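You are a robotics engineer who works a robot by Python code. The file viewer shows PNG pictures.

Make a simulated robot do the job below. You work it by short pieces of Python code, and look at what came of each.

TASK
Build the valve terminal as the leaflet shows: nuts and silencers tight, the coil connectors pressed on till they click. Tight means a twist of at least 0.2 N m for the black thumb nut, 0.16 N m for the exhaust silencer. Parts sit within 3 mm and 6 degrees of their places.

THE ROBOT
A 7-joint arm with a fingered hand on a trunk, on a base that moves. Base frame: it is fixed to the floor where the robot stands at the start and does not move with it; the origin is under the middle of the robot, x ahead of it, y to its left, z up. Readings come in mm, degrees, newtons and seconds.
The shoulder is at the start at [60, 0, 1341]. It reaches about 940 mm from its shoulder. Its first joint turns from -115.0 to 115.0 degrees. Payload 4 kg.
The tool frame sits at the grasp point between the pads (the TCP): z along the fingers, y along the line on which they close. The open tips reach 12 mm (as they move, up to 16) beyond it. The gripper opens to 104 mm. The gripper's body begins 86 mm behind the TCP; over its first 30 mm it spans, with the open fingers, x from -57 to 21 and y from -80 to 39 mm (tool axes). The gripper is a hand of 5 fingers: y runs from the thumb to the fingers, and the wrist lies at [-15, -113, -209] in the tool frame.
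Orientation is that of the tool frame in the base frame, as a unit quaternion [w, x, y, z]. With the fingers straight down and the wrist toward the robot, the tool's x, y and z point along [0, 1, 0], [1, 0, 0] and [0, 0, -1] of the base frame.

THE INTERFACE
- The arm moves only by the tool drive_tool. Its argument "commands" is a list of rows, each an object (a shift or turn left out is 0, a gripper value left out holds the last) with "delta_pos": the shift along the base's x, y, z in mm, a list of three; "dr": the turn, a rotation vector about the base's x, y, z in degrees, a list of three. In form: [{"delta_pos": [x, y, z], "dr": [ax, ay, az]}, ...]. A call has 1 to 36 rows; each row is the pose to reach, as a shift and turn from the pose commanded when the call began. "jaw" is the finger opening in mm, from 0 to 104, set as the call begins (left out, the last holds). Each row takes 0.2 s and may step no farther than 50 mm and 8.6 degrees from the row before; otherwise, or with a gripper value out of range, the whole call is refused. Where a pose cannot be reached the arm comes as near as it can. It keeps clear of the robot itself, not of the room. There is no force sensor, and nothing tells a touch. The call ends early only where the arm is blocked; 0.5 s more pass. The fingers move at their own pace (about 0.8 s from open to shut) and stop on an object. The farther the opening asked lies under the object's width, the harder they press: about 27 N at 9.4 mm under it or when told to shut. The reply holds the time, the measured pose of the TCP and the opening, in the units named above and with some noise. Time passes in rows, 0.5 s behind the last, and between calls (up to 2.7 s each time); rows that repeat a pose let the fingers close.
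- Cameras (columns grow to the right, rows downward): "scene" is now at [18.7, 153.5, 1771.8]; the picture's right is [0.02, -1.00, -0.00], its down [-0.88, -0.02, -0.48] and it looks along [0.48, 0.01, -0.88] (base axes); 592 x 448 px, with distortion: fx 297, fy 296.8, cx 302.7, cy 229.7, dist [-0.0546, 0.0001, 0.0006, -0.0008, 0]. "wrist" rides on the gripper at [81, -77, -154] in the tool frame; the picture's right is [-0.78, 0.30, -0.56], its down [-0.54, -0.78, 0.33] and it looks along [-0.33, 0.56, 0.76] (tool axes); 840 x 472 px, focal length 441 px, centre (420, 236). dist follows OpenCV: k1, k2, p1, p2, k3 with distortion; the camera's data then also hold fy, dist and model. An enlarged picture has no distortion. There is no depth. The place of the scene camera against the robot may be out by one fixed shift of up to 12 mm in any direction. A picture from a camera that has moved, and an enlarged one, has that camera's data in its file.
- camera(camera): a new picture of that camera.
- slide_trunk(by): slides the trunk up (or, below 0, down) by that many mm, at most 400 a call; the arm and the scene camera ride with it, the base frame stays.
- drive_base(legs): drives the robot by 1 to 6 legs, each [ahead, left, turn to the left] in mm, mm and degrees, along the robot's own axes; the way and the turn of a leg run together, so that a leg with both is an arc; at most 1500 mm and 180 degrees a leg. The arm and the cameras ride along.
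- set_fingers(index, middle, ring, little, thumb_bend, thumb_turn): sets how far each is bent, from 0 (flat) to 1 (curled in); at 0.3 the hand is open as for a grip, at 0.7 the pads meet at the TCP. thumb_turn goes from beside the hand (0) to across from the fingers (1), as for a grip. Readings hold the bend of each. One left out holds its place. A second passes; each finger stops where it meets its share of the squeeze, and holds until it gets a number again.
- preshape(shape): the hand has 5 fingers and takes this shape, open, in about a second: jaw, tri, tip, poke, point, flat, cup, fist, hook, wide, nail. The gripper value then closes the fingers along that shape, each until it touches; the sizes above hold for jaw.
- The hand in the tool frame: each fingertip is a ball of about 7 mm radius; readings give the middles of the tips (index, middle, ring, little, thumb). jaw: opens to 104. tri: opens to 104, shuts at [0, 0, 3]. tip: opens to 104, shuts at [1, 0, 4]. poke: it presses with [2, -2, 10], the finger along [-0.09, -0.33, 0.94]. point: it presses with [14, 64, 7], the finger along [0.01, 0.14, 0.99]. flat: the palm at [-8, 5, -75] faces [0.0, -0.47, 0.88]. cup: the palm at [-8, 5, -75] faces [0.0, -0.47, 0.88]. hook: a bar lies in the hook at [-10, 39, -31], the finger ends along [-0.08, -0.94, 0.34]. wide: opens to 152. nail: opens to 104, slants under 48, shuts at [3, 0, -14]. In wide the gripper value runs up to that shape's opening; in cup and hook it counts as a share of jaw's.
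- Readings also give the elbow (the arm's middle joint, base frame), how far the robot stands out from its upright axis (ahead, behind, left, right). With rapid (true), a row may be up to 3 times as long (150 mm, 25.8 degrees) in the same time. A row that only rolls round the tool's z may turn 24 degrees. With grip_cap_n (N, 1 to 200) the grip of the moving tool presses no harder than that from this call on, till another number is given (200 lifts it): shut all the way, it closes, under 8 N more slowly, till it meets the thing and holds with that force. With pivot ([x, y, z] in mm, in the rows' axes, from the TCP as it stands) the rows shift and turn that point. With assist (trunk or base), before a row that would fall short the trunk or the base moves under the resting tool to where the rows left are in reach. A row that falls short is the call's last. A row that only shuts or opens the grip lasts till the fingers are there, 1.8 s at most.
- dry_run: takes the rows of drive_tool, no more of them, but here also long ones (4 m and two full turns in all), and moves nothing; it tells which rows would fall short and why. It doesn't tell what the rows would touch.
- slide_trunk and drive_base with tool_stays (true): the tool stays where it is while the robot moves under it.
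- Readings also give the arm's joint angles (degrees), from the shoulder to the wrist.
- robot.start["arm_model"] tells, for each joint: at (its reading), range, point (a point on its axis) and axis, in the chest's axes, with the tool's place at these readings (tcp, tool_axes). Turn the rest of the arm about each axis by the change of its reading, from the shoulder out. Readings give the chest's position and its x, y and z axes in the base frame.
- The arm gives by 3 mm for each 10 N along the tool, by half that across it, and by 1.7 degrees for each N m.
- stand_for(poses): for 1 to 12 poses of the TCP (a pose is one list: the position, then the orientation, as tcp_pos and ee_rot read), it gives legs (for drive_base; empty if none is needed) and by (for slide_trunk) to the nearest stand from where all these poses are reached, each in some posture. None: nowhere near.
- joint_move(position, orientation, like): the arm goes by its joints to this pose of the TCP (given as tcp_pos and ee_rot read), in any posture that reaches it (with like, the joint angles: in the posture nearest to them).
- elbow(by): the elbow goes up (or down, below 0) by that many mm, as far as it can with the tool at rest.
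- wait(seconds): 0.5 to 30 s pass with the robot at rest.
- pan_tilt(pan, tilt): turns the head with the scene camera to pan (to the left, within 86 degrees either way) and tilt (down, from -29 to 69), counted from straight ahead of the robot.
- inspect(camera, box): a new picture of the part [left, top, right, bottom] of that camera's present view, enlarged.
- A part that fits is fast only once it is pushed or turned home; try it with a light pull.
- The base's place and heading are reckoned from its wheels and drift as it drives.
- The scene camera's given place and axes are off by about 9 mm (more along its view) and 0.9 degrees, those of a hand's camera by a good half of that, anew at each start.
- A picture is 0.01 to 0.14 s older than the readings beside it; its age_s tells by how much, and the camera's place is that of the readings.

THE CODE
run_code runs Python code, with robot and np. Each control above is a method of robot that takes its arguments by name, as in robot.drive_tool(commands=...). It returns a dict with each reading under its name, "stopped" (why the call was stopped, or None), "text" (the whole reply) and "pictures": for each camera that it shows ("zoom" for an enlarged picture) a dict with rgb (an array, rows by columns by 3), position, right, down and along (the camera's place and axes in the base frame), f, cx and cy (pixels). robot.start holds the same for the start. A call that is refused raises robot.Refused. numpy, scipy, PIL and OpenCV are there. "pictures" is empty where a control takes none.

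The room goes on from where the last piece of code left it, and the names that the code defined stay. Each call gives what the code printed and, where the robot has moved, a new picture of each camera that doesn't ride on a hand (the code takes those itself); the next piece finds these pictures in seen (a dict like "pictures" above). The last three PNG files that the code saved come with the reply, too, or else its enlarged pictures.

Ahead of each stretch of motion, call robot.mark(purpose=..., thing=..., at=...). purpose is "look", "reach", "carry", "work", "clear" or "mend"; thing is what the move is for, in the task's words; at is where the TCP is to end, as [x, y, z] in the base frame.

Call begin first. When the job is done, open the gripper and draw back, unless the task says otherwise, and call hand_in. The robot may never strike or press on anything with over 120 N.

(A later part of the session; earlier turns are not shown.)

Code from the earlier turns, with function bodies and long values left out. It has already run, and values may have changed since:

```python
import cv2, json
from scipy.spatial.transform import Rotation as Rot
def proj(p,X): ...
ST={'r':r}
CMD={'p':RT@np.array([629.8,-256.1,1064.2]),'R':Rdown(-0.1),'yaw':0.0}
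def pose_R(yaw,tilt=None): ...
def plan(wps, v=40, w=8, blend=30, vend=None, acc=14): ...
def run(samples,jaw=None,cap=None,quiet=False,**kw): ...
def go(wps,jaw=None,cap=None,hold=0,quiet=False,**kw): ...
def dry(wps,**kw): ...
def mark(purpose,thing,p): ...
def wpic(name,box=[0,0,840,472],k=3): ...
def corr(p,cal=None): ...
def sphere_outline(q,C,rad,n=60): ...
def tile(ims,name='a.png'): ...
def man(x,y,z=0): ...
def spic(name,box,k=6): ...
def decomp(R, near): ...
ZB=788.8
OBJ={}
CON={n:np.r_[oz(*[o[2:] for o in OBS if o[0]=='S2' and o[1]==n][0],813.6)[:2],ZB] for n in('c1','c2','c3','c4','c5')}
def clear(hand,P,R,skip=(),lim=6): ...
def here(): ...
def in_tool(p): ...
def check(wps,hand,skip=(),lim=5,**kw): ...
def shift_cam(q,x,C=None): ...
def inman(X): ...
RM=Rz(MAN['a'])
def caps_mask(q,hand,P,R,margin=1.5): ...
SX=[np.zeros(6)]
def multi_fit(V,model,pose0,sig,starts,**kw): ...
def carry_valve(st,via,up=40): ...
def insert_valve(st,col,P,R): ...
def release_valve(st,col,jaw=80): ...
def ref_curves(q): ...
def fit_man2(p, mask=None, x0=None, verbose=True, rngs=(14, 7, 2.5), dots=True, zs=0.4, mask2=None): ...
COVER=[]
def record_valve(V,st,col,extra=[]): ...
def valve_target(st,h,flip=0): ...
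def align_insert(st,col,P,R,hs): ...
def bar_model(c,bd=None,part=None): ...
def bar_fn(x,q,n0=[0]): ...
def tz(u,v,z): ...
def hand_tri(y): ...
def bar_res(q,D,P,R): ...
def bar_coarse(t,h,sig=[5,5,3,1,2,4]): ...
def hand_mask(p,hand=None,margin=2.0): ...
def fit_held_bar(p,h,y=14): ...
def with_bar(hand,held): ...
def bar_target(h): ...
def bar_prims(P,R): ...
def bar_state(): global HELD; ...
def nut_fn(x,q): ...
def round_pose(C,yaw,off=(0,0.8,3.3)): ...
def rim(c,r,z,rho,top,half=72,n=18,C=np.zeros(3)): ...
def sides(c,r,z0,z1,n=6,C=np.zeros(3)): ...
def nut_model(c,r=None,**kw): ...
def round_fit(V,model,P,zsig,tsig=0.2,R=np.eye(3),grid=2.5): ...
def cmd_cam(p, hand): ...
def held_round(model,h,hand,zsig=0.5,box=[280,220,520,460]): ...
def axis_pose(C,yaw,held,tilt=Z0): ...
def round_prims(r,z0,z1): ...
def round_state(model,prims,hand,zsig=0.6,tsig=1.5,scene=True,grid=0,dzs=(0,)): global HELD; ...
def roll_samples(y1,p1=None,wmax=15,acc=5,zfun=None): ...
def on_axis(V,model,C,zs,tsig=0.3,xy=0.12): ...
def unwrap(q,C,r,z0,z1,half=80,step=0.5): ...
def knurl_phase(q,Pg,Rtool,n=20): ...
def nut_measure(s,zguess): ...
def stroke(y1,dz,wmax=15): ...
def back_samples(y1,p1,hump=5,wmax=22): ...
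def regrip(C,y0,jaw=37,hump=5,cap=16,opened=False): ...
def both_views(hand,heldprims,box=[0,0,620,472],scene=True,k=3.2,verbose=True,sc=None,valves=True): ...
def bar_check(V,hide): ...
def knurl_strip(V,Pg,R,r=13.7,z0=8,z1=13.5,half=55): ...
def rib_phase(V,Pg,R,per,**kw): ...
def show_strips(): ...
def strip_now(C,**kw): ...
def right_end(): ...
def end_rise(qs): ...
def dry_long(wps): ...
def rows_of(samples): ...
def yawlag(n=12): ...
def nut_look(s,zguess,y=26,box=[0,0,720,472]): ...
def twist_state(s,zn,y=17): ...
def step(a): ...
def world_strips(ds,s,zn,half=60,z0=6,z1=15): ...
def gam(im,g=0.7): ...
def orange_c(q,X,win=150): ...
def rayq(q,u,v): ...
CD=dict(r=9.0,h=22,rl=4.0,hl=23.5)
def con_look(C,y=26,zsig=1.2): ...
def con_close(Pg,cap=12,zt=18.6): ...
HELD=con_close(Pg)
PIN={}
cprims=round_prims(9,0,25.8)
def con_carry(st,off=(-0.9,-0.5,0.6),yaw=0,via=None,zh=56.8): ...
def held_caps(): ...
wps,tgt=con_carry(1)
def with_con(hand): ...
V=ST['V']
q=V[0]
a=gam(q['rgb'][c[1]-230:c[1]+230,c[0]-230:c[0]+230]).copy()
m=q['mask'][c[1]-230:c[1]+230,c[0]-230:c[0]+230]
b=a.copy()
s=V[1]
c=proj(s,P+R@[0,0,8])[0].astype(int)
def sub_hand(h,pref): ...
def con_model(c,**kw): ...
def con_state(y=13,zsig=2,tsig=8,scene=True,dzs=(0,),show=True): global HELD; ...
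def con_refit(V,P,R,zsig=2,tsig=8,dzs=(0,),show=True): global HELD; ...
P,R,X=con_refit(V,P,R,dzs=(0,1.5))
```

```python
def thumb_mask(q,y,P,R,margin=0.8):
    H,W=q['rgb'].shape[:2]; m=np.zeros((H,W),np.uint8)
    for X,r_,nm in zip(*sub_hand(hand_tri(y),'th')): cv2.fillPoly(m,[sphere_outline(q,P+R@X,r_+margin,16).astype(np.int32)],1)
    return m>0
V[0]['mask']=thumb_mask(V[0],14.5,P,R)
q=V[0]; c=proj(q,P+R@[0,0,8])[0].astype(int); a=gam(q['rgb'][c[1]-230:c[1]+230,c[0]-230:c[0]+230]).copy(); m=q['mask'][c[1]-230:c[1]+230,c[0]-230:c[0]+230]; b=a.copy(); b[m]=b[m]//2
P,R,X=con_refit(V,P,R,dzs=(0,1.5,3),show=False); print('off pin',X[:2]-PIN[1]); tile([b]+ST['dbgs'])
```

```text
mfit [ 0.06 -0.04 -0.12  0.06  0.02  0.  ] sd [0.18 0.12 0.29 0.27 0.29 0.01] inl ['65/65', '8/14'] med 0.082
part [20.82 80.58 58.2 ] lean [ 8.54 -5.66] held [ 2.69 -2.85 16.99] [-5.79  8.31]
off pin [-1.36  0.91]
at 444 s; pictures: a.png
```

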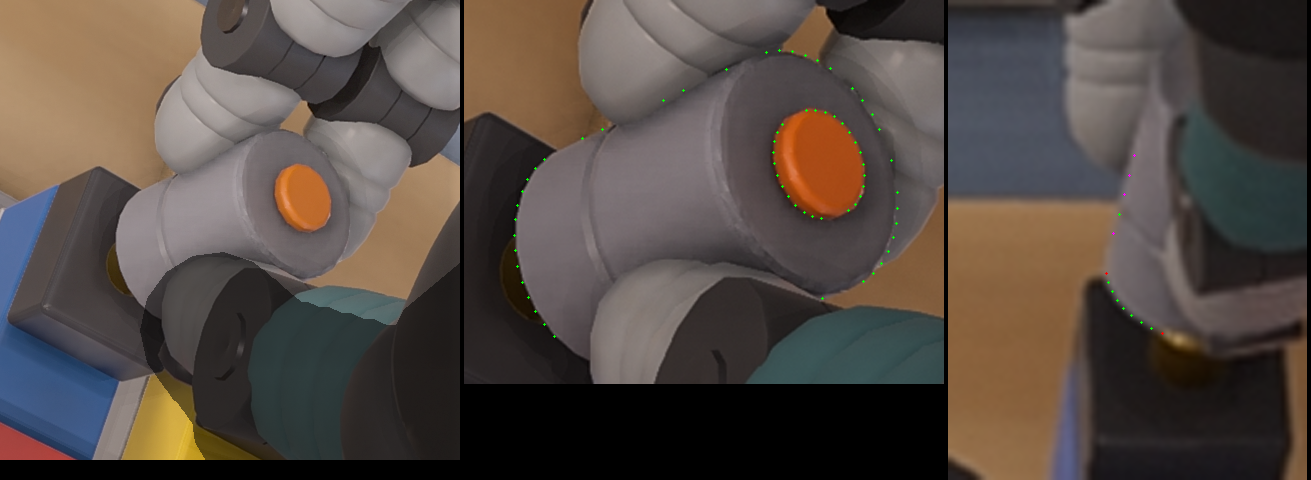

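```python
def con_state(y=13,zsig=1.2,tsig=6,scene=True,dzs=(0,),show=True):
    V,P,R=both_views(hand_tri(y),cprims,box=[0,0,720,472],k=3.5,scene=scene,verbose=False)
    V[0]['mask']=thumb_mask(V[0],y+1.5,P,R); ST['V']=V
    return con_refit(V,P,R,zsig,tsig,dzs,show)
def upright(C,P,R,gain=1.0):
    # commanded pose that puts the held part's foot at C with its axis vertical
    Pg,Rg=ST['con']; ax=Rg[:,2]*np.sign(Rg[2,2]); rv=np.cross(ax,[0,0,1.]); rv=rv/np.linalg.norm(rv)*np.arcsin(np.linalg.norm(rv))*gain
    Rn=Rot.from_rotvec(rv).as_matrix()@CMD['R']; yaw,tl=decomp(Rn,CMD['yaw']); Rt=Rot.from_rotvec(rv).as_matrix()@R
    return (np.array(C,float)-Rt@HELD[0]-(P-CMD['p']),yaw,tl)
w=upright(man(*PIN[1],55.3),P,R); print(w); print(dry([w])[:80]); check([w],hand_tri(14))
go([w],v=6,w=3,acc=5)
P,R,X=con_state(); print('off pin',X[:2]-PIN[1])
```

```text
(array([ 622.16, -279.12,  898.05]), np.float64(6.523380143273556e-18), array([-8.63, -5.62,  0.  ]))
every row is in reach

rows 4 clearance {}
t 445.7 cmd [ 622.16 -279.12  898.05] 0.0 err [-1.16 -0.15 -1.65] [-0.29  0.43 -0.13] jaw 6.8 tips [9.1, 8.4, 3.5] [-0.1, -12.4, 2.5] q [-37  53 -40 106 -36 -20  59]
tool-cmd [ 0.13 -0.   -0.89] refs 67/110
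mfit [ 0.13 -0.06 -0.14  0.07 -0.    0.  ] sd [0.24 0.19 0.31 0.27 0.3  0.01] inl ['64/64'] med 0.044
part [23.21 79.11 53.54] lean [ 0.53 -0.68] held [ 2.01 -2.22 18.81] [-6.48  8.94]
off pin [ 1.04 -0.56]
at 446 s; pictures: scene, a.png
```

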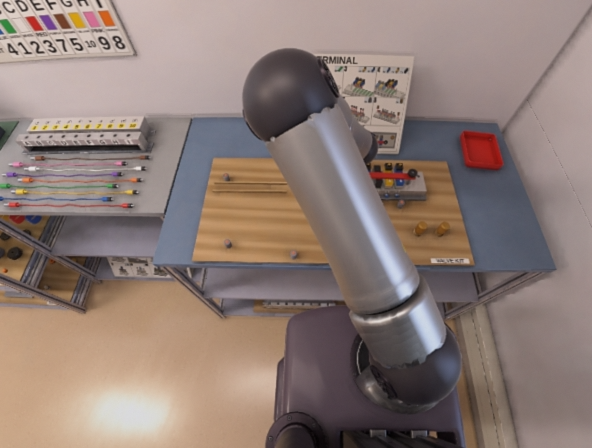

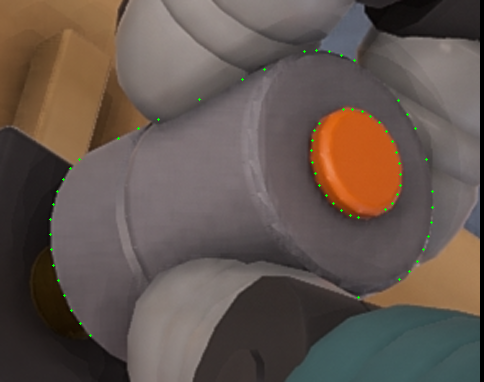

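```python
mark('work','coil connector',CMD['p']+[0,0,-10])
p1=CMD['p']+RM@[-0.85,0.4,0]; z_now=53.9
S=[np.r_[p1+[0,0,-dz],CMD['yaw'],CMD['tilt']] for dz in (0,1.2,3,5,7,9,z_now-46.2+3)]
run(S)
def seat_state(st,zg,y=13,show=True,scene=True):
    global HELD
    V,P,R=both_views(hand_tri(y),lambda P,R:[('cyl',man(*PIN[st],zg+13),0,(10,13))],box=[0,0,720,472],k=3.5,scene=scene,verbose=False)
    V[0]['mask']=thumb_mask(V[0],y+1.5,P,R); ST['V']=V
    Pg,Rg=multi_fit(V,con_model,(man(*PIN[st],zg),RM),[0.3,0.3,5,3,3,.01],[[0,0,dz,0,0,0] for dz in(-2,0,2,4)],rngs=(16,10,6,3.5))
    HELD=(R.T@(Pg-P),R.T@Rg); ST['con']=(Pg,Rg); X=inman(Pg)
    print('foot',X,'off pin',X[:2]-PIN[st],'lean',np.degrees((RM.T@Rg[:,2])[:2]),'held',HELD[0],'tips',ST['r']['fingertips'][0],ST['r']['fingertips'][4])
    q=V[0]; c=proj(q,Pg+[0,0,10])[0].astype(int); ST['crop']=gam(q['rgb'][c[1]-200:c[1]+200,c[0]-240:c[0]+200])
    if show: tile([ST['crop']]+ST['dbgs'])
    return P,R,X
P,R,X=seat_state(1,48)
```

```text
t 447.7 cmd [ 621.31 -278.72  887.35] 0.0 err [ 0.35  0.35 -0.45] [-0.17  0.22 -0.27] jaw 6.2 tips [9.1, 8.4, 3.5] [-0.1, -12.4, 2.5] q [-37  55 -41 106 -34 -20  58]
tool-cmd [ 1.46 -0.3  -0.05] refs 71/93
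mfit [ 0.33 -0.21 -0.41  0.25  0.01  0.  ] sd [0.18 0.15 0.25 0.26 0.3  0.01] inl ['65/65'] med 0.046
foot [23.05 79.36 44.79] off pin [ 0.88 -0.31] lean [ 0.72 -1.25] held [ 2.07 -2.69 17.6 ] tips [9.1, 8.4, 3.5] [-0.1, -12.4, 2.5]
at 448 s; pictures: scene, a.png
```

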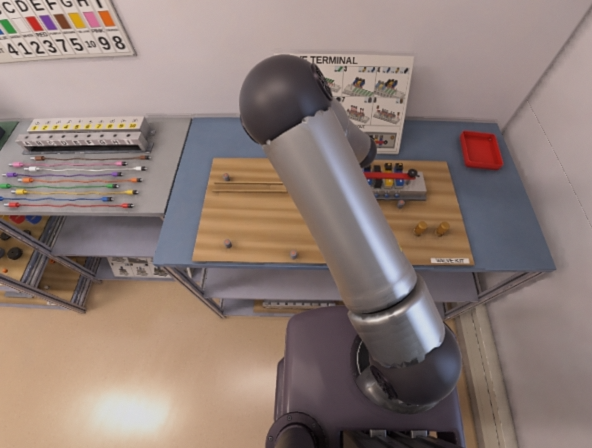

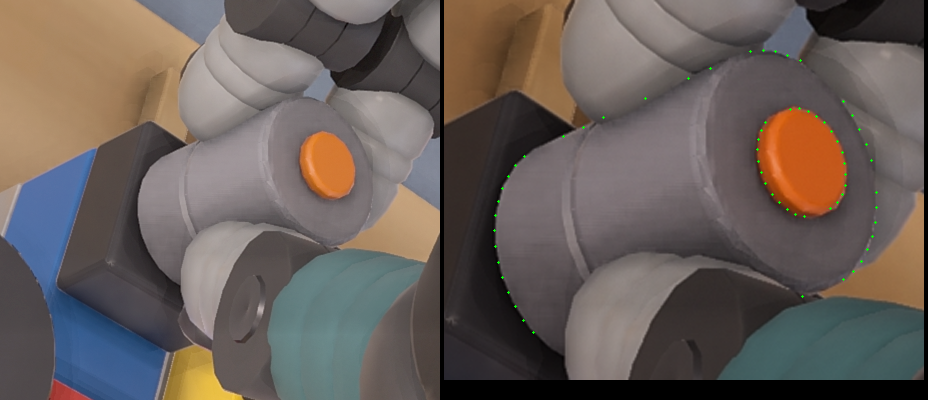

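```python
pN=CMD['p'].copy()
run([np.r_[pN+[0,0,-dz],CMD['yaw'],CMD['tilt']] for dz in (1.5,3,4)])
c0=ST['crop']; P,R,X=seat_state(1,46,show=False); tile([c0,ST['crop']])
```

```text
t 448.6 cmd [ 621.31 -278.72  883.35] 0.0 err [-0.55 -0.16  3.35] [-0.21  0.06 -0.27] jaw 6.6 tips [7.8, 7.7, 4.0] [-0.1, -12.4, 2.5] q [-37  55 -41 106 -33 -21  58]
tool-cmd [ 1.87 -0.55  2.02] refs 68/87
mfit [ 0.33 -0.22 -0.35  0.12 -0.07  0.  ] sd [0.2  0.15 0.25 0.28 0.37 0.01] inl ['66/66'] med 0.056
foot [22.8  79.16 44.19] off pin [ 0.62 -0.51] lean [ 1.34 -1.6 ] held [ 1.92 -3.2  16.19] tips [7.8, 7.7, 4.0] [-0.1, -12.4, 2.5]
at 449 s; pictures: scene, a.png
```

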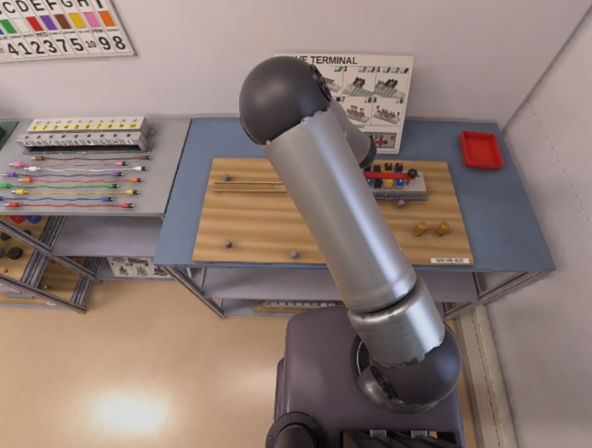

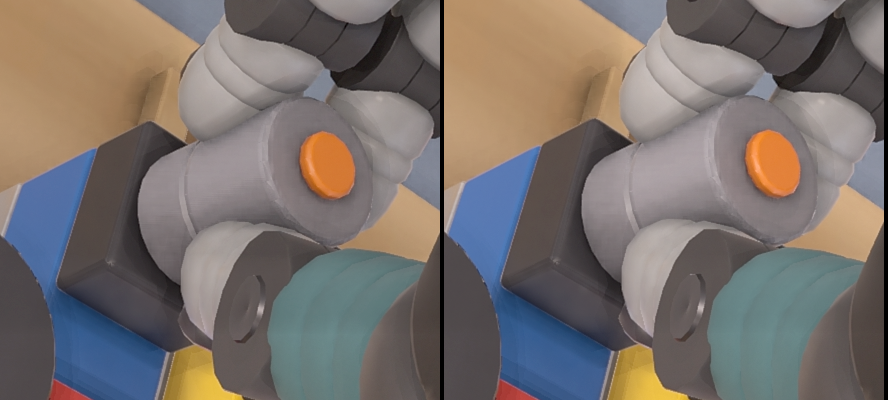

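```python
pN=CMD['p'].copy()
run([np.r_[pN+[0,0,dz],CMD['yaw'],CMD['tilt']] for dz in (2.5,5,7)])
c0=ST['crop']; P,R,X=seat_state(1,46,show=False); tile([c0,ST['crop']])
```

```text
t 449.8 cmd [ 621.31 -278.72  890.35] 0.0 err [-1.36 -1.31 -4.25] [-0.19  0.49 -0.13] jaw 6.0 tips [7.9, 9.4, 3.1] [-0.1, -12.4, 2.5] q [-37  54 -40 106 -34 -20  58]
tool-cmd [ 0.9  -0.36 -2.56] refs 74/99
mfit [ 0.24 -0.21 -0.4   0.2   0.19  0.  ] sd [0.18 0.15 0.26 0.27 0.31 0.01] inl ['63/63'] med 0.041
foot [22.68 79.15 45.19] off pin [ 0.51 -0.52] lean [ 0.57 -1.03] held [ 1.94 -2.46 17.73] tips [7.9, 9.4, 3.1] [-0.1, -12.4, 2.5]
at 450 s; pictures: scene, a.png
```

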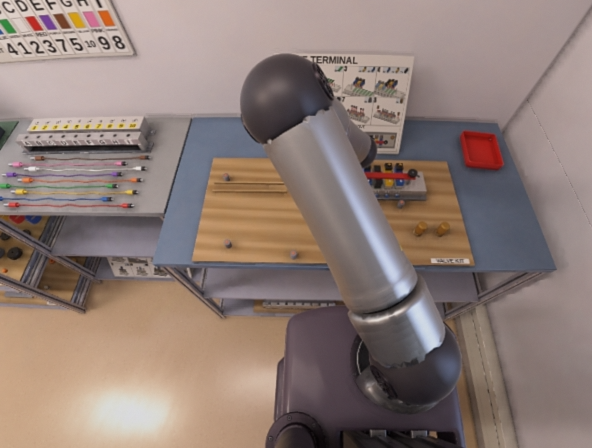

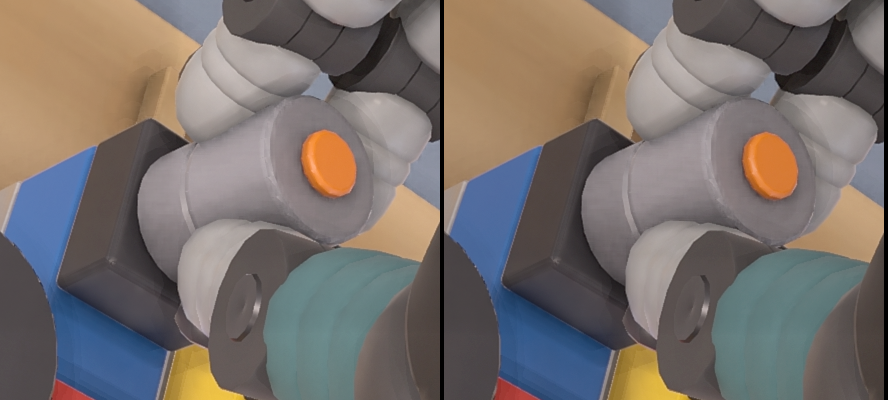

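```python
def placed_con(st):
    pr=('cyl',man(*PIN[st],46.2+12.9),0,(9,12.9)); OBJ['k%d'%st]=[pr]; COVER.append(pr)
placed_con(1)
TI=np.array([-8.,-4.5,0]); H0=np.array([2.0,-2.2,18.4])
def con_reach(name,yaw=0,off=(-1.5,-1,0),zt=None):
    C=CON[name]+off; g=(C-pose_R(yaw,TI)@H0,yaw,TI); p0=CMD['p']; d=g[0][:2]-p0[:2]; u=d/np.linalg.norm(d)
    wps=[(p0+[0,0,30],CMD['yaw'],CMD['tilt']),(np.r_[g[0][:2]-u*35,zt or p0[2]+5],yaw,TI),(g[0]+[0,0,35],yaw,TI),g]
    print(dry(wps)[:200]); return wps,g
wps,g=con_reach('c5'); print(check(wps,hand_tri(26),skip=['c5']))
s=spic('tmpS',[200,150,330,270]); 
for n in('c1','c4','c5'):
    q=shift_cam(corr(s),SX[0]); o=orange_c(q,CON[n]+[0,0,25.5],win=30)
    if o: d=rayq(q,*o[:2]); X=q['position']+d*(ZB+25-q['position'][2])/d[2]; print(n,X,CON[n],o[2])
tile([s['rgb']])
```

```text
every row is in reach

rows 13 clearance {}
5
c1 [617.44  99.6  813.8 ] [617.76  99.76 788.8 ] 87
c4 [381.96  60.58 813.8 ] [381.83  60.39 788.8 ] 98
c5 [ 352.87 -127.37  813.8 ] [ 353.07 -127.47  788.8 ] 146
at 450 s; pictures: scene, a.png
```

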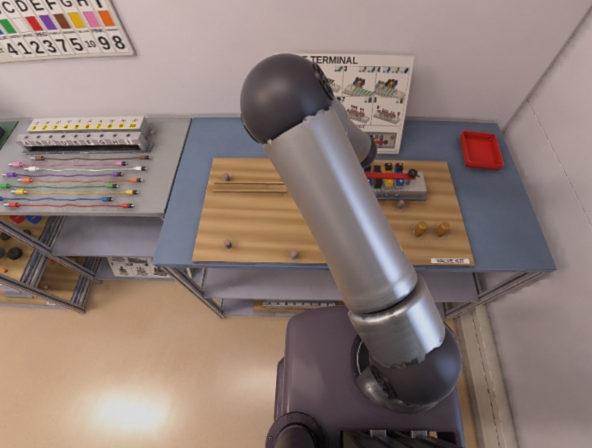

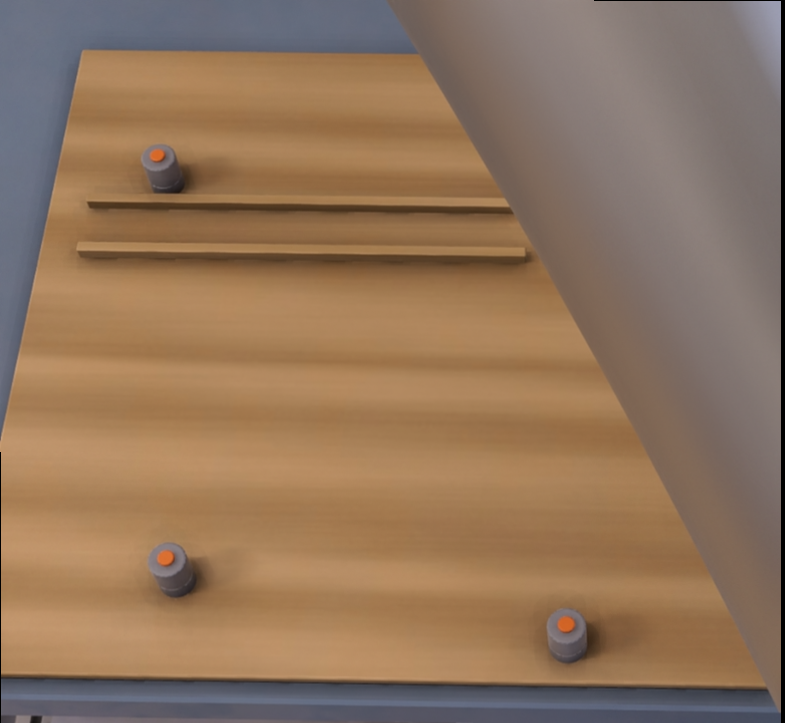

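```python
mark('clear','coil connector',CMD['p']); run([here()]*2,jaw=37,cap=200,quiet=True)
P,R,X=seat_state(1,46,y=26,show=False,scene=False); c0=ST['crop']; SEAT={1:X}
assert X[2]<46.8
wps[1]=(np.r_[wps[1][0][:2],880.],0,TI); assert check(wps,hand_tri(26),skip=['c5'])>3
mark('reach','coil connector',g[0]); go(wps)
def con_look(C,y=26,zsig=1.0):
    p=wpic('tmp',[200,120,560,472],k=3.5); q=cmd_cam(p,hand_tri(y)); q['mask']=thumb_mask(q,y+1,CMD['p'],CMD['R'])
    Pg,Rg=round_fit([q],con_model,np.array(C,float),zsig,grid=3); print('connector in cmd frame',Pg,'in hand',CMD['R'].T@(Pg-CMD['p'])); return Pg
Pg=con_look(CON['c5']+[-1.5,-1,0]); tile([c0]+ST['dbgs'])
```

```text
tool-cmd [ 0.96 -0.41 -1.07] refs 74/104
mfit [ 0.28 -0.27 -0.49  0.23  0.27  0.  ] sd [0.15 0.15 0.25 0.26 0.26 0.01] inl ['80/80'] med 0.071
foot [22.78 79.01 44.73] off pin [ 0.61 -0.66] lean [ 0.75 -1.09] held [ 2.02 -2.73 19.67] tips [7.8, 26.6, 3.8] [-0.3, -27.3, 3.1]
rows 12 clearance {}
t 455.3 cmd [ 351.18 -129.01  807.43] 0.0 err [-1.57  1.06 -1.63] [-0.39  0.1  -0.22] jaw 38.5 tips [7.8, 26.6, 3.8] [-0.3, -27.3, 3.1] q [-73  57 -20 134  46 -36  19]
mfit [-0.1   0.09  0.05  0.14  0.15  0.  ] sd [0.19 0.19 0.26 0.16 0.16 0.01] inl ['84/84'] med 0.089
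connector in cmd frame [ 352.02 -129.25  789.08] in hand [ 1.2  -1.72 18.24]
at 455 s; pictures: scene, a.png
```

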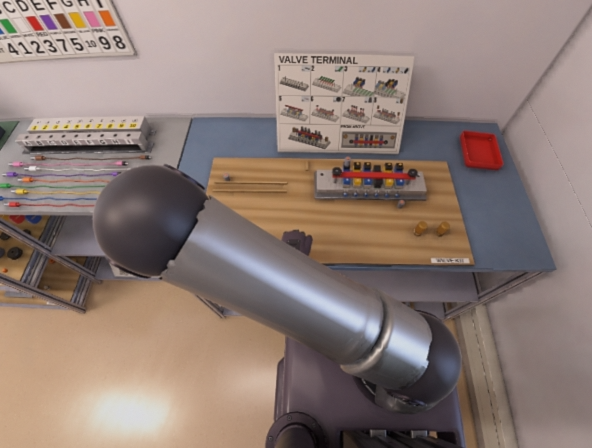

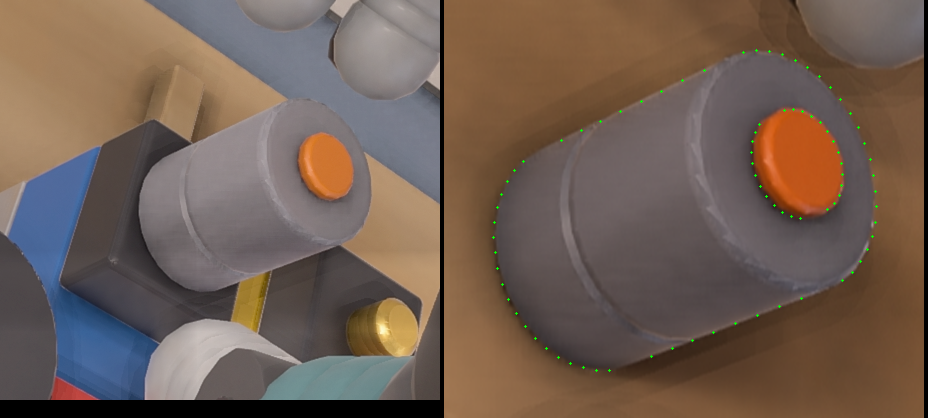

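```python
def con_close(Pg,cap=12):
    tgt=Pg-CMD['R']@H0; tgt[2]=CMD['p'][2]+np.clip(tgt[2]-CMD['p'][2],-2,2)
    run([np.r_[tgt,CMD['yaw'],CMD['tilt']]]*5,jaw=0,cap=cap)
    return con_held((H0.copy(),CMD['R'].T@np.eye(3)))
def con_held(h,zsig=0.6,tsig=4):
    p=wpic('tmp',[280,200,520,460],k=4); t=in_tool(p); t['mask']=thumb_mask(t,15.5,np.zeros(3),np.eye(3))
    h=round_fit([t],con_model,h[0],zsig,tsig,h[1],grid=1.5); print('held',h[0],'tilt',np.degrees(h[1][:2,2]),ST['r']['fingertips']); return h
HELD=con_close(Pg); d0=ST['dbgs']
def con_carry(st,off=(-0.8,0.2,0.9),yaw=0,zh=56.5,tilt=None,via=None):
    tilt=TI if tilt is None else tilt
    tgt=axis_pose(man(*PIN[st],zh)+off,yaw,HELD,tilt); p0=CMD['p']; zt=tgt[0][2]+26
    d=tgt[0][:2]-p0[:2]; u=d/np.linalg.norm(d)
    wps=[(p0+[0,0,30],CMD['yaw'],CMD['tilt'])]+(via or [(np.r_[tgt[0][:2]-u*min(110,0.8*np.linalg.norm(d)),zt],yaw,tilt)])+[(np.r_[tgt[0][:2],zt],yaw,tilt),tgt]
    print(dry(wps)[:60]); return wps,tgt
del OBJ['c5']
wps,tgt=con_carry(2); c=check(wps,with_con(hand_tri(14)),v=36); tile(d0)
```

```text
t 457.8 cmd [ 351.63 -129.8   807.71] 0.0 err [-1.43  1.84 -1.61] [-0.39  0.1  -0.22] jaw 11.5 tips [8.0, 7.3, 3.7] [1.2, -18.1, 3.4] q [-73  57 -20 134  46 -36  19]
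mfit [-0.06  0.07  0.13 -0.01  0.05 -0.  ] sd [0.15 0.18 0.35 0.29 0.26 0.01] inl ['64/64'] med 0.045
held [-0.34 -4.   18.72] tilt [-5.02  5.23] [[8.0, 7.3, 3.7], [-8.7, 7.3, 3.4], [-24.8, -7.0, -61.7], [-35.9, -8.6, -66.9], [1.2, -18.1, 3.4]]
every row is in reach

rows 13 clearance {('v2', 'con'): (4.1, (622, -308, 901, 0))}
at 458 s; pictures: scene, a.png
```

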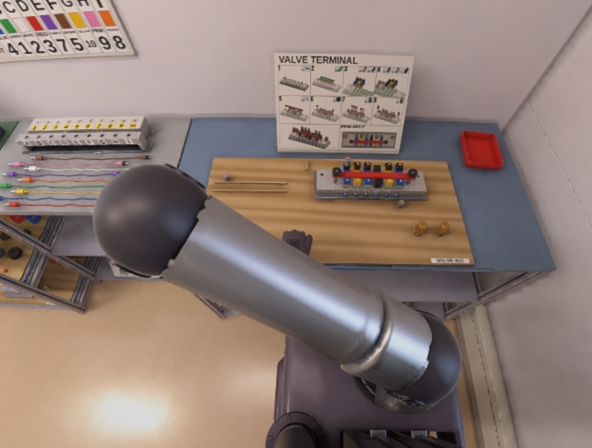

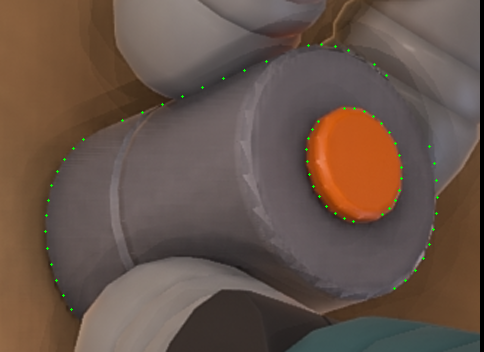

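```python
assert c>3
HELD=(np.array([1.2,-2.8,18.4]),HELD[1]); wps,tgt=con_carry(2)
mark('carry','coil connector',tgt[0]+[0,0,-10]); run([here()]+plan(wps,v=36))
P,R,X=con_state(zsig=0.5,scene=False); print('off pin',X[:2]-PIN[2])
```

```text
every row is in reach

t 461.2 cmd [ 620.84 -309.76  900.63] 0.0 err [-1.19 -0.4  -1.33] [-0.35  0.26 -0.23] jaw 9.7 tips [8.1, 5.7, 3.5] [-0.6, -17.5, 3.2] q [-13  44 -15 107  -9 -15  14]
tool-cmd [ 0.05 -0.31 -1.24] refs 96/151
mfit [ 0.25 -0.23 -0.46  0.18  0.26  0.  ] sd [0.23 0.19 0.33 0.26 0.3  0.01] inl ['62/62'] med 0.060
part [19.28 45.58 55.13] lean [-1.88  1.94] held [-0.84 -4.38 19.41] [-3.03  6.  ]
off pin [-2.24 -2.37]
at 461 s; pictures: scene, a.png
```

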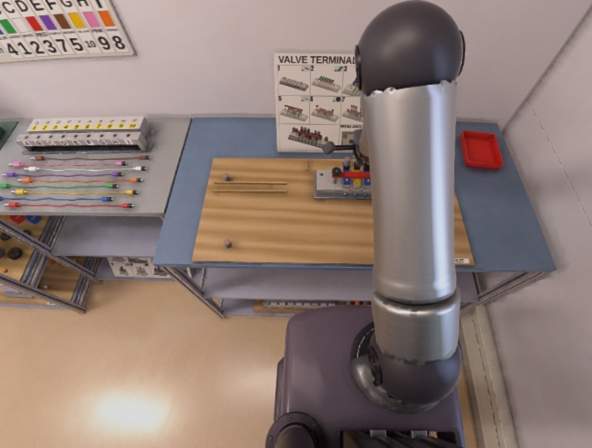

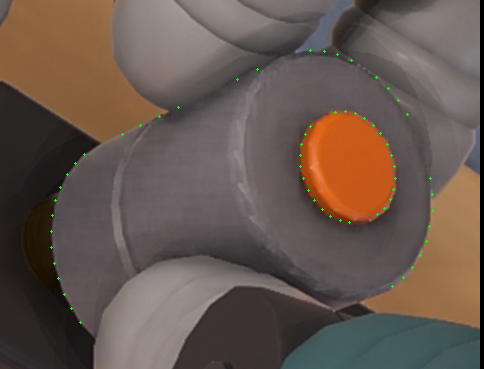

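```python
for k in CD: CD[k]*=0.992
HELD=(np.array([-0.3,-4.9,18.4]),HELD[1])
P,R,X=con_refit(ST['V'],P,R,zsig=0.5,tsig=6,show=False); print('off pin',X[:2]-PIN[2])
w=upright(man(*PIN[2],54.6),P,R); print(w)
go([w],v=5,w=3,acc=5)
P,R,X=con_state(y=15,zsig=0.5,scene=False); print('off pin',X[:2]-PIN[2])
```

```text
mfit [ 0.07 -0.05 -0.1   0.05  0.01  0.  ] sd [0.22 0.18 0.31 0.25 0.3  0.01] inl ['63/63'] med 0.050
part [18.87 46.01 55.71] lean [-1.63  1.65] held [-0.46 -4.71 18.74] [-3.31  6.25]
off pin [-2.65 -1.93]
(array([ 624.02, -308.35,  899.51]), np.float64(-0.0499719784321562), array([-6.36, -2.86, -0.  ]))
t 462.1 cmd [ 624.02 -308.35  899.51] -0.0 err [-2.14 -0.82 -2.11] [-0.21  0.14 -0.36] jaw 9.7 tips [8.1, 5.7, 3.5] [-0.6, -17.5, 3.2] q [ -9  44 -11 105 -12 -12  15]
tool-cmd [-0.01 -0.6  -0.9 ] refs 94/140
mfit [-0.    0.    0.   -0.01  0.    0.  ] sd [0.21 0.17 0.31 0.25 0.31 0.01] inl ['64/64'] med 0.055
part [21.5  47.71 54.95] lean [-0.22 -0.09] held [-0.45 -4.73 18.72] [-3.3   6.23]
off pin [-0.02 -0.24]
at 462 s; pictures: scene, a.png
```

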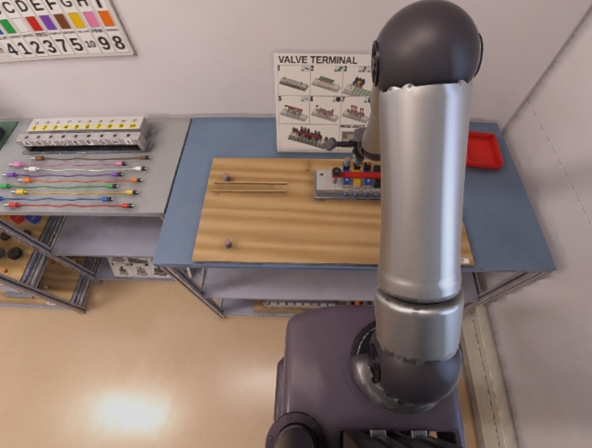

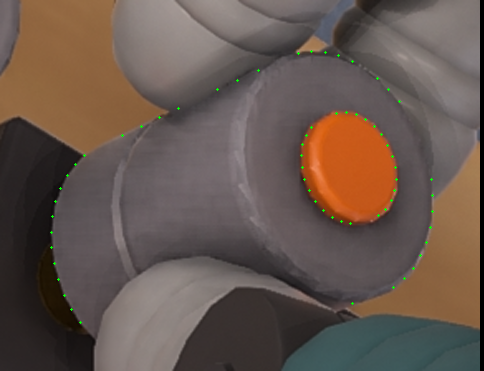

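```python
def con_press(st,X,extra=6.5,dxy=(0,0)):
    mark('work','coil connector',CMD['p']+[0,0,-(X[2]-46.2)])
    p1=CMD['p']+RM@np.r_[dxy,0]; L=X[2]-46.2+extra
    run([np.r_[p1+[0,0,-L*u],CMD['yaw'],CMD['tilt']] for u in (0.04,0.14,0.3,0.48,0.66,0.82,0.94,1.0)])
    return seat_state(st,46.5,y=15,show=False,scene=False)
def con_pull(st,up=7):
    pN=CMD['p'].copy(); run([np.r_[pN+[0,0,up*u],CMD['yaw'],CMD['tilt']] for u in (0.36,0.72,1)])
    return seat_state(st,46.5,y=15,show=False,scene=False)
P,R,X=con_press(2,X,dxy=(0,0.2)); c0=ST['crop']
assert X[2]<46.8
P,R,X=con_pull(2); tile([c0,ST['crop']])
```

```text
t 464.1 cmd [ 624.02 -308.15  884.26] -0.0 err [-0.71 -0.6   2.54] [-0.29 -0.18 -0.35] jaw 8.6 tips [8.6, 5.0, 2.9] [-0.8, -17.4, 1.6] q [ -9  46 -11 104 -11 -14  15]
tool-cmd [ 1.4  -0.97  1.95] refs 85/120
mfit [ 0.19 -0.14 -0.26  0.09 -0.01  0.  ] sd [0.18 0.15 0.27 0.25 0.32 0.01] inl ['63/63'] med 0.045
foot [22.01 47.67 44.19] off pin [ 0.49 -0.27] lean [ 0.87 -1.03] held [-0.46 -5.44 16.99] tips [8.6, 5.0, 2.9] [-0.8, -17.4, 1.6]
t 465.3 cmd [ 624.02 -308.15  891.26] -0.0 err [-0.78 -0.33 -2.86] [-0.25 -0.01 -0.3 ] jaw 8.6 tips [9.6, 6.4, 3.2] [-0.6, -17.2, 2.4] q [ -9  46 -11 105 -11 -13  15]
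tool-cmd [ 0.14 -0.73 -1.91] refs 81/128
mfit [ 0.02 -0.04 -0.06 -0.01  0.07  0.  ] sd [0.18 0.15 0.29 0.26 0.31 0.01] inl ['62/62'] med 0.040
foot [21.37 47.62 45.94] off pin [-0.15 -0.32] lean [ 0.53 -1.06] held [-0.65 -4.96 18.45] tips [9.6, 6.4, 3.2] [-0.6, -17.2, 2.4]
at 465 s; pictures: scene, a.png
```

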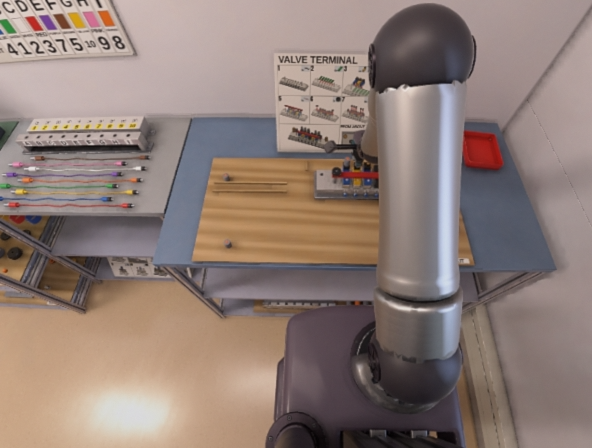

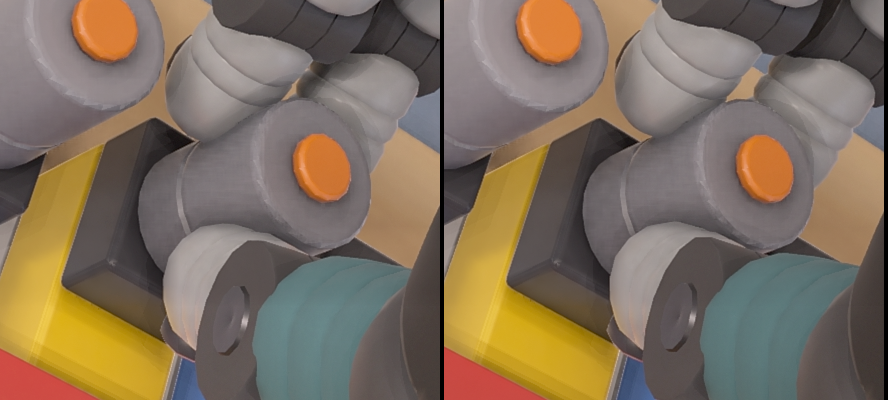

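```python
run([np.r_[CMD['p']+[0,0,1.4],CMD['yaw'],CMD['tilt']]]); P,R,X=seat_state(2,46.5,y=15,show=False,scene=False); c0=ST['crop']
assert X[2]<46.9
placed_con(2)
TI=np.array([-6.8,-3.4,0]); H0=np.array([0.3,-3.2,18.4])
mark('clear','coil connector',CMD['p']); run([here()]*2,jaw=37,cap=200,quiet=True)
P,R,X=seat_state(2,46,y=26,show=False,scene=False); c1=ST['crop']; SEAT[2]=X; assert X[2]<46.8
wps,g=con_reach('c4',off=(-2,-2.5,0.5),zt=880); assert check(wps,hand_tri(26),skip=['c4'])>3
mark('reach','coil connector',g[0]); go(wps)
Pg=con_look(CON['c4']+[-2,-2.5,0.3]); tile([c0,c1]+ST['dbgs'])
```

```text
t 465.8 cmd [ 624.02 -308.15  892.66] -0.0 err [-0.95 -0.23 -3.86] [-0.17  0.04 -0.09] jaw 8.1 tips [7.6, 6.4, 2.7] [-0.6, -17.2, 2.4] q [ -9  46 -11 105 -11 -13  15]
tool-cmd [-0.67  0.54 -1.95] refs 73/117
mfit [-0.17  0.15  0.26 -0.01 -0.06  0.  ] sd [0.19 0.15 0.27 0.26 0.31 0.01] inl ['66/66'] med 0.049
foot [21.17 48.38 46.29] off pin [-0.35  0.43] lean [ 0.66 -1.41] held [-1.13 -4.49 19.55] tips [7.6, 6.4, 2.7] [-0.6, -17.2, 2.4]
tool-cmd [ 0.19 -0.03 -0.84] refs 86/128
mfit [-0.   -0.04 -0.05 -0.01  0.09  0.  ] sd [0.15 0.14 0.26 0.24 0.26 0.01] inl ['81/81'] med 0.061
foot [21.31 47.58 45.82] off pin [-0.21 -0.36] lean [ 0.91 -1.18] held [-1.26 -5.36 21.05] tips [8.9, 25.1, 4.1] [0.3, -27.4, 2.7]
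every row is in reach

rows 16 clearance {}
t 471.5 cmd [380.83  58.69 807.93] 0.0 err [-1.24 -0.29 -2.13] [0.03 0.17 0.02] jaw 36.4 tips [8.9, 25.1, 4.1] [0.3, -27.4, 2.7] q [-78  58 -17 104 100 -28 -35]
mfit [ 0.05 -0.04 -0.11  0.13  0.11  0.  ] sd [0.16 0.16 0.26 0.16 0.16 0.01] inl ['84/84'] med 0.064
connector in cmd frame [379.07  58.48 789.77] in hand [ 0.87 -3.9  17.8 ]
at 472 s; pictures: scene, a.png
```

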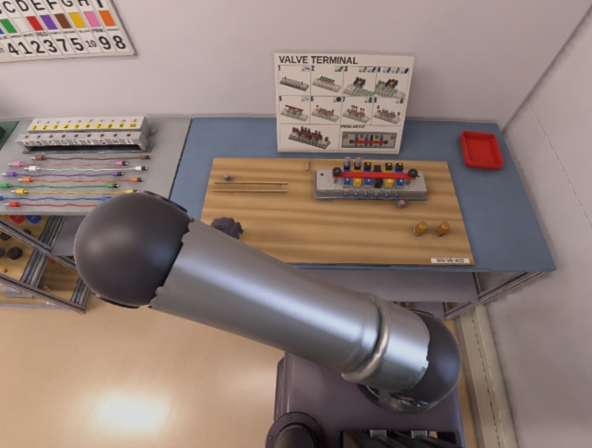

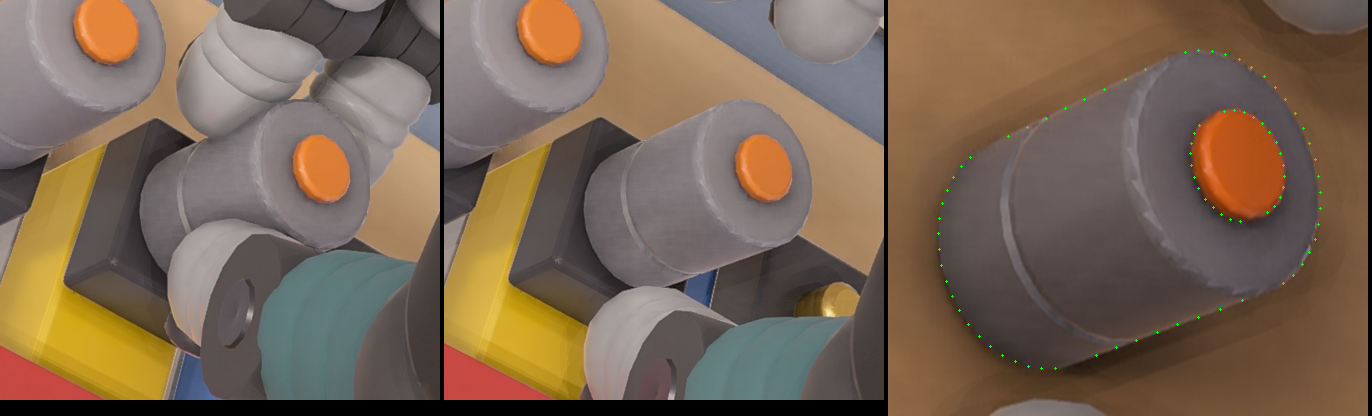

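```python
def con_fetch(name,st,Pg,via=None):
    global HELD
    HELD=con_close(Pg); d0=ST['dbgs']; assert abs(HELD[0][2]-18.4)<2 and np.hypot(*HELD[0][:2])<7
    del OBJ[name]; HELD=(HELD[0]+[0.3,-0.3,0],HELD[1]); wps,tgt=con_carry(st,off=(-0.1,0.4,1.0),zh=56.0,via=via); assert check(wps,with_con(hand_tri(14)),v=38)>2.5
    mark('carry','coil connector',tgt[0]+[0,0,-10]); run([here()]+plan(wps,v=38))
    P,R,X=con_state(y=15,zsig=0.5,scene=False,show=False); print('off pin',X[:2]-PIN[st]); tile(d0+ST['dbgs']); return P,R,X
P,R,X=con_fetch('c4',3,Pg)
```

```text
t 473.2 cmd [380.07  59.28 808.41] 0.0 err [-0.93 -0.85 -2.51] [0.07 0.32 0.02] jaw 8.5 tips [9.4, 7.8, 5.3] [-0.3, -15.3, 2.8] q [-78  58 -17 104 100 -28 -35]
mfit [-0.01  0.01  0.02  0.06 -0.04 -0.  ] sd [0.16 0.2  0.36 0.34 0.26 0.01] inl ['60/60'] med 0.042
held [-1.28 -1.93 18.6 ] tilt [-2.32  6.67] [[9.4, 7.8, 5.3], [-9.1, 10.8, 3.2], [-24.4, -6.6, -58.5], [-35.5, -8.1, -65.3], [-0.3, -15.3, 2.8]]
every row is in reach

rows 16 clearance {('v3', 'con'): (3.7, (622, -339, 900, 0))}
t 477.1 cmd [ 621.57 -338.68  900.23] 0.0 err [-2.26  1.21  0.07] [0.07 0.32 0.02] jaw 7.1 tips [8.7, 6.6, 4.6] [-0.7, -13.2, 2.9] q [  5  43   1 106   2 -13  -7]
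tool-cmd [-0.82  0.47 -0.23] refs 114/179
mfit [ 0.15 -0.1  -0.2   0.08  0.01  0.  ] sd [0.23 0.17 0.3  0.25 0.33 0.01] inl ['65/65'] med 0.038
part [21.81 16.65 56.33] lean [0.22 1.36] held [-2.16 -1.03 19.27] [-2.03  6.89]
off pin [ 0.31 -0.35]
at 477 s; pictures: scene, a.png
```

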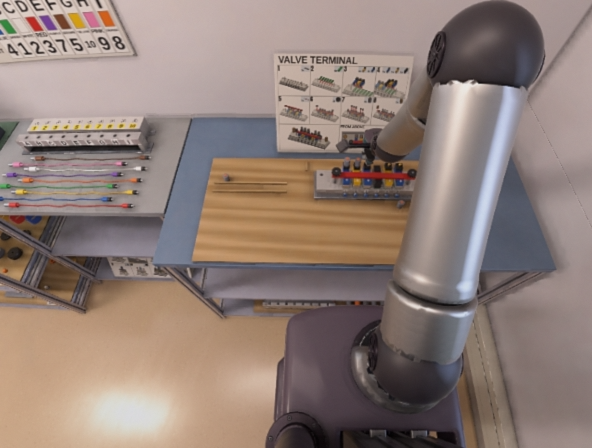

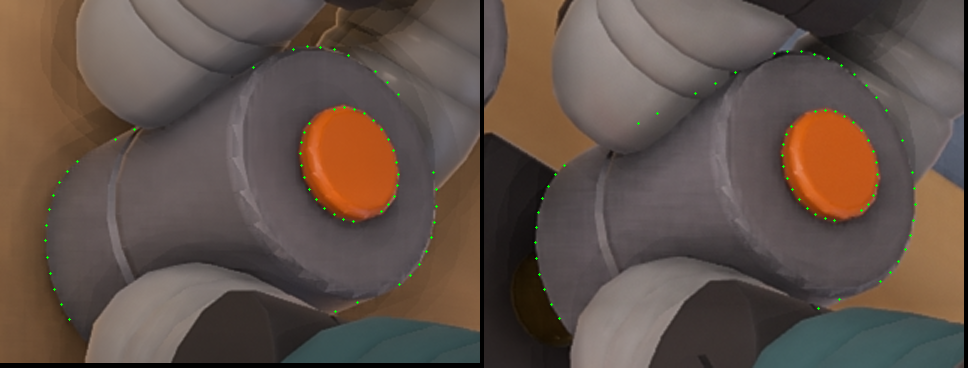

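```python
P,R,X=con_press(3,X,dxy=(-0.1,0.2)); c0=ST['crop']
assert X[2]<46.8
P,R,X=con_pull(3,8.2); tile([c0,ST['crop']])
```

```text
t 479.0 cmd [ 621.47 -338.48  883.6 ] 0.0 err [-1.69 -0.91  2.6 ] [ 0.03  0.17 -0.08] jaw 7.4 tips [8.7, 6.6, 4.6] [-1.1, -15.2, 3.6] q [  5  46   1 105   1 -14  -7]
tool-cmd [ 0.35 -0.66  4.04] refs 113/168
mfit [ 0.18 -0.16 -0.27  0.05  0.07  0.  ] sd [0.2  0.15 0.27 0.26 0.36 0.01] inl ['60/60'] med 0.051
foot [21.68 16.35 45.41] off pin [ 0.18 -0.65] lean [ 1.01 -0.59] held [-1.63 -2.06 17.65] tips [8.7, 6.6, 4.6] [-1.1, -15.2, 3.6]
t 479.9 cmd [ 621.47 -338.48  891.8 ] 0.0 err [-1.   -0.74 -5.1 ] [ 0.08  0.32 -0.08] jaw 7.2 tips [8.7, 6.6, 4.6] [-1.1, -15.2, 3.6] q [  5  45   1 105   1 -14  -7]
tool-cmd [ 0.03 -0.65 -2.79] refs 106/172
mfit [ 0.15 -0.18 -0.3   0.06  0.19  0.  ] sd [0.19 0.15 0.25 0.26 0.34 0.01] inl ['65/65'] med 0.053
foot [21.66 16.31 45.61] off pin [ 0.16 -0.69] lean [ 1.07 -1.12] held [-1.62 -1.81 18.86] tips [8.7, 6.6, 4.6] [-1.1, -15.2, 3.6]
at 480 s; pictures: scene, a.png
```

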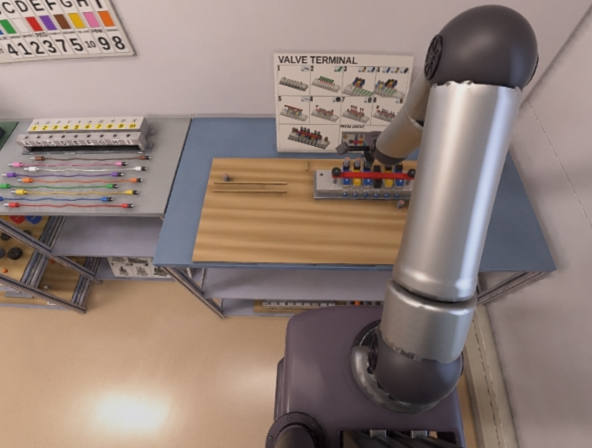

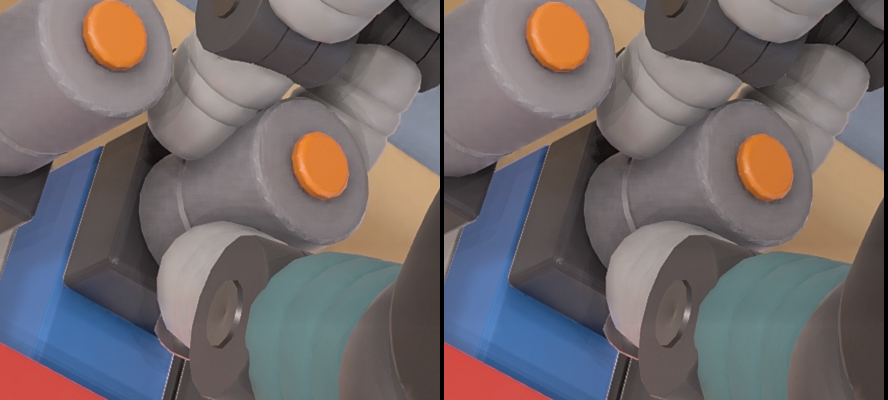

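```python
placed_con(3); print(OBJ['rails'])
for hz in(18.4,20,21):
    H0=np.array([-0.5,-2.5,hz]); C=CON['c1']+[0,0,0]; pp=C-pose_R(0,TI)@H0
    print(hz,[clear(hand_tri(y),pp,pose_R(0,TI),['c1'],6) for y in(26,20,14)])
wps,g=con_reach('c1',off=(-3,-1.5,0.7),zt=880); print(check(wps,hand_tri(26),skip=['c1']))
```

```text
[('box', array([604.79,  21.84, 791.8 ]), 0, (2.5, 112, 3)), ('box', array([573.37,  21.33, 791.8 ]), 0, (2.5, 112, 3))]
18.4 [[('rails', 'thD', 4.0)], [('rails', 'thD', 0.5)], [('rails', 'thD', 0.3)]]
20 [[('rails', 'thD', 5.1)], [('rails', 'thD', 2.0)], [('rails', 'thD', 1.9)]]
21 [[('rails', 'thD', 5.8)], [('rails', 'thD', 3.0)], [('rails', 'thD', 2.9)]]
every row is in reach

rows 16 clearance {}
5
at 480 s; pictures: scene
```

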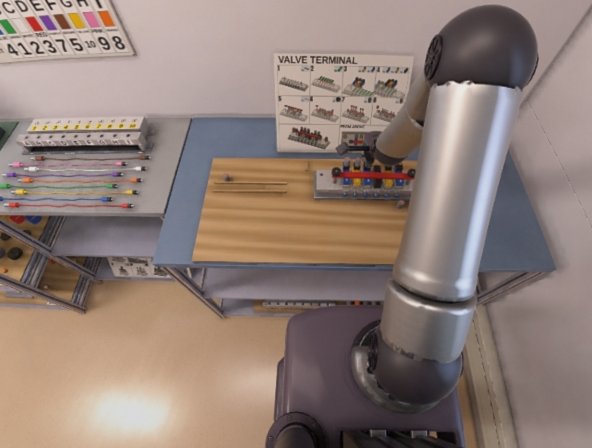

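```python
def con_leave(st):
    mark('clear','coil connector',CMD['p']); run([here()]*2,jaw=37,cap=200,quiet=True)
    P,R,X=seat_state(st,46,y=26,show=False,scene=False); SEAT[st]=X; assert X[2]<46.8; return ST['crop']
c1=con_leave(3)
H0=np.array([-0.5,-2.5,20.5]); wps,g=con_reach('c1',off=(-3,-1.5,0.7),zt=890); assert check(wps,hand_tri(26),skip=['c1'])>3
mark('reach','coil connector',g[0]); go(wps)
Pg=con_look(CON['c1']+[-3,-1.5,0.5]); tile([c1]+ST['dbgs'])
```

```text
tool-cmd [ 0.15 -0.24 -1.09] refs 100/176
mfit [ 0.11 -0.13 -0.22  0.04  0.15  0.  ] sd [0.15 0.15 0.26 0.24 0.25 0.01] inl ['84/84'] med 0.067
foot [21.56 16.44 45.72] off pin [ 0.06 -0.56] lean [ 1.08 -1.15] held [-1.78 -2.26 20.42] tips [9.4, 26.0, 3.7] [0.2, -27.4, 2.3]
every row is in reach

rows 16 clearance {}
t 485.5 cmd [614.81  99.98 810.09] 0.0 err [-1.27  0.96 -1.89] [-0.03  0.27  0.01] jaw 37.2 tips [9.4, 26.0, 3.7] [0.2, -27.4, 2.3] q [-72  87 -59  63  43  25  35]
mfit [-0.05  0.04  0.01  0.12  0.12 -0.  ] sd [0.2  0.18 0.29 0.16 0.17 0.01] inl ['77/77'] med 0.075
connector in cmd frame [613.82  99.3  790.26] in hand [ 0.49 -3.33 19.57]
at 486 s; pictures: scene, a.png
```

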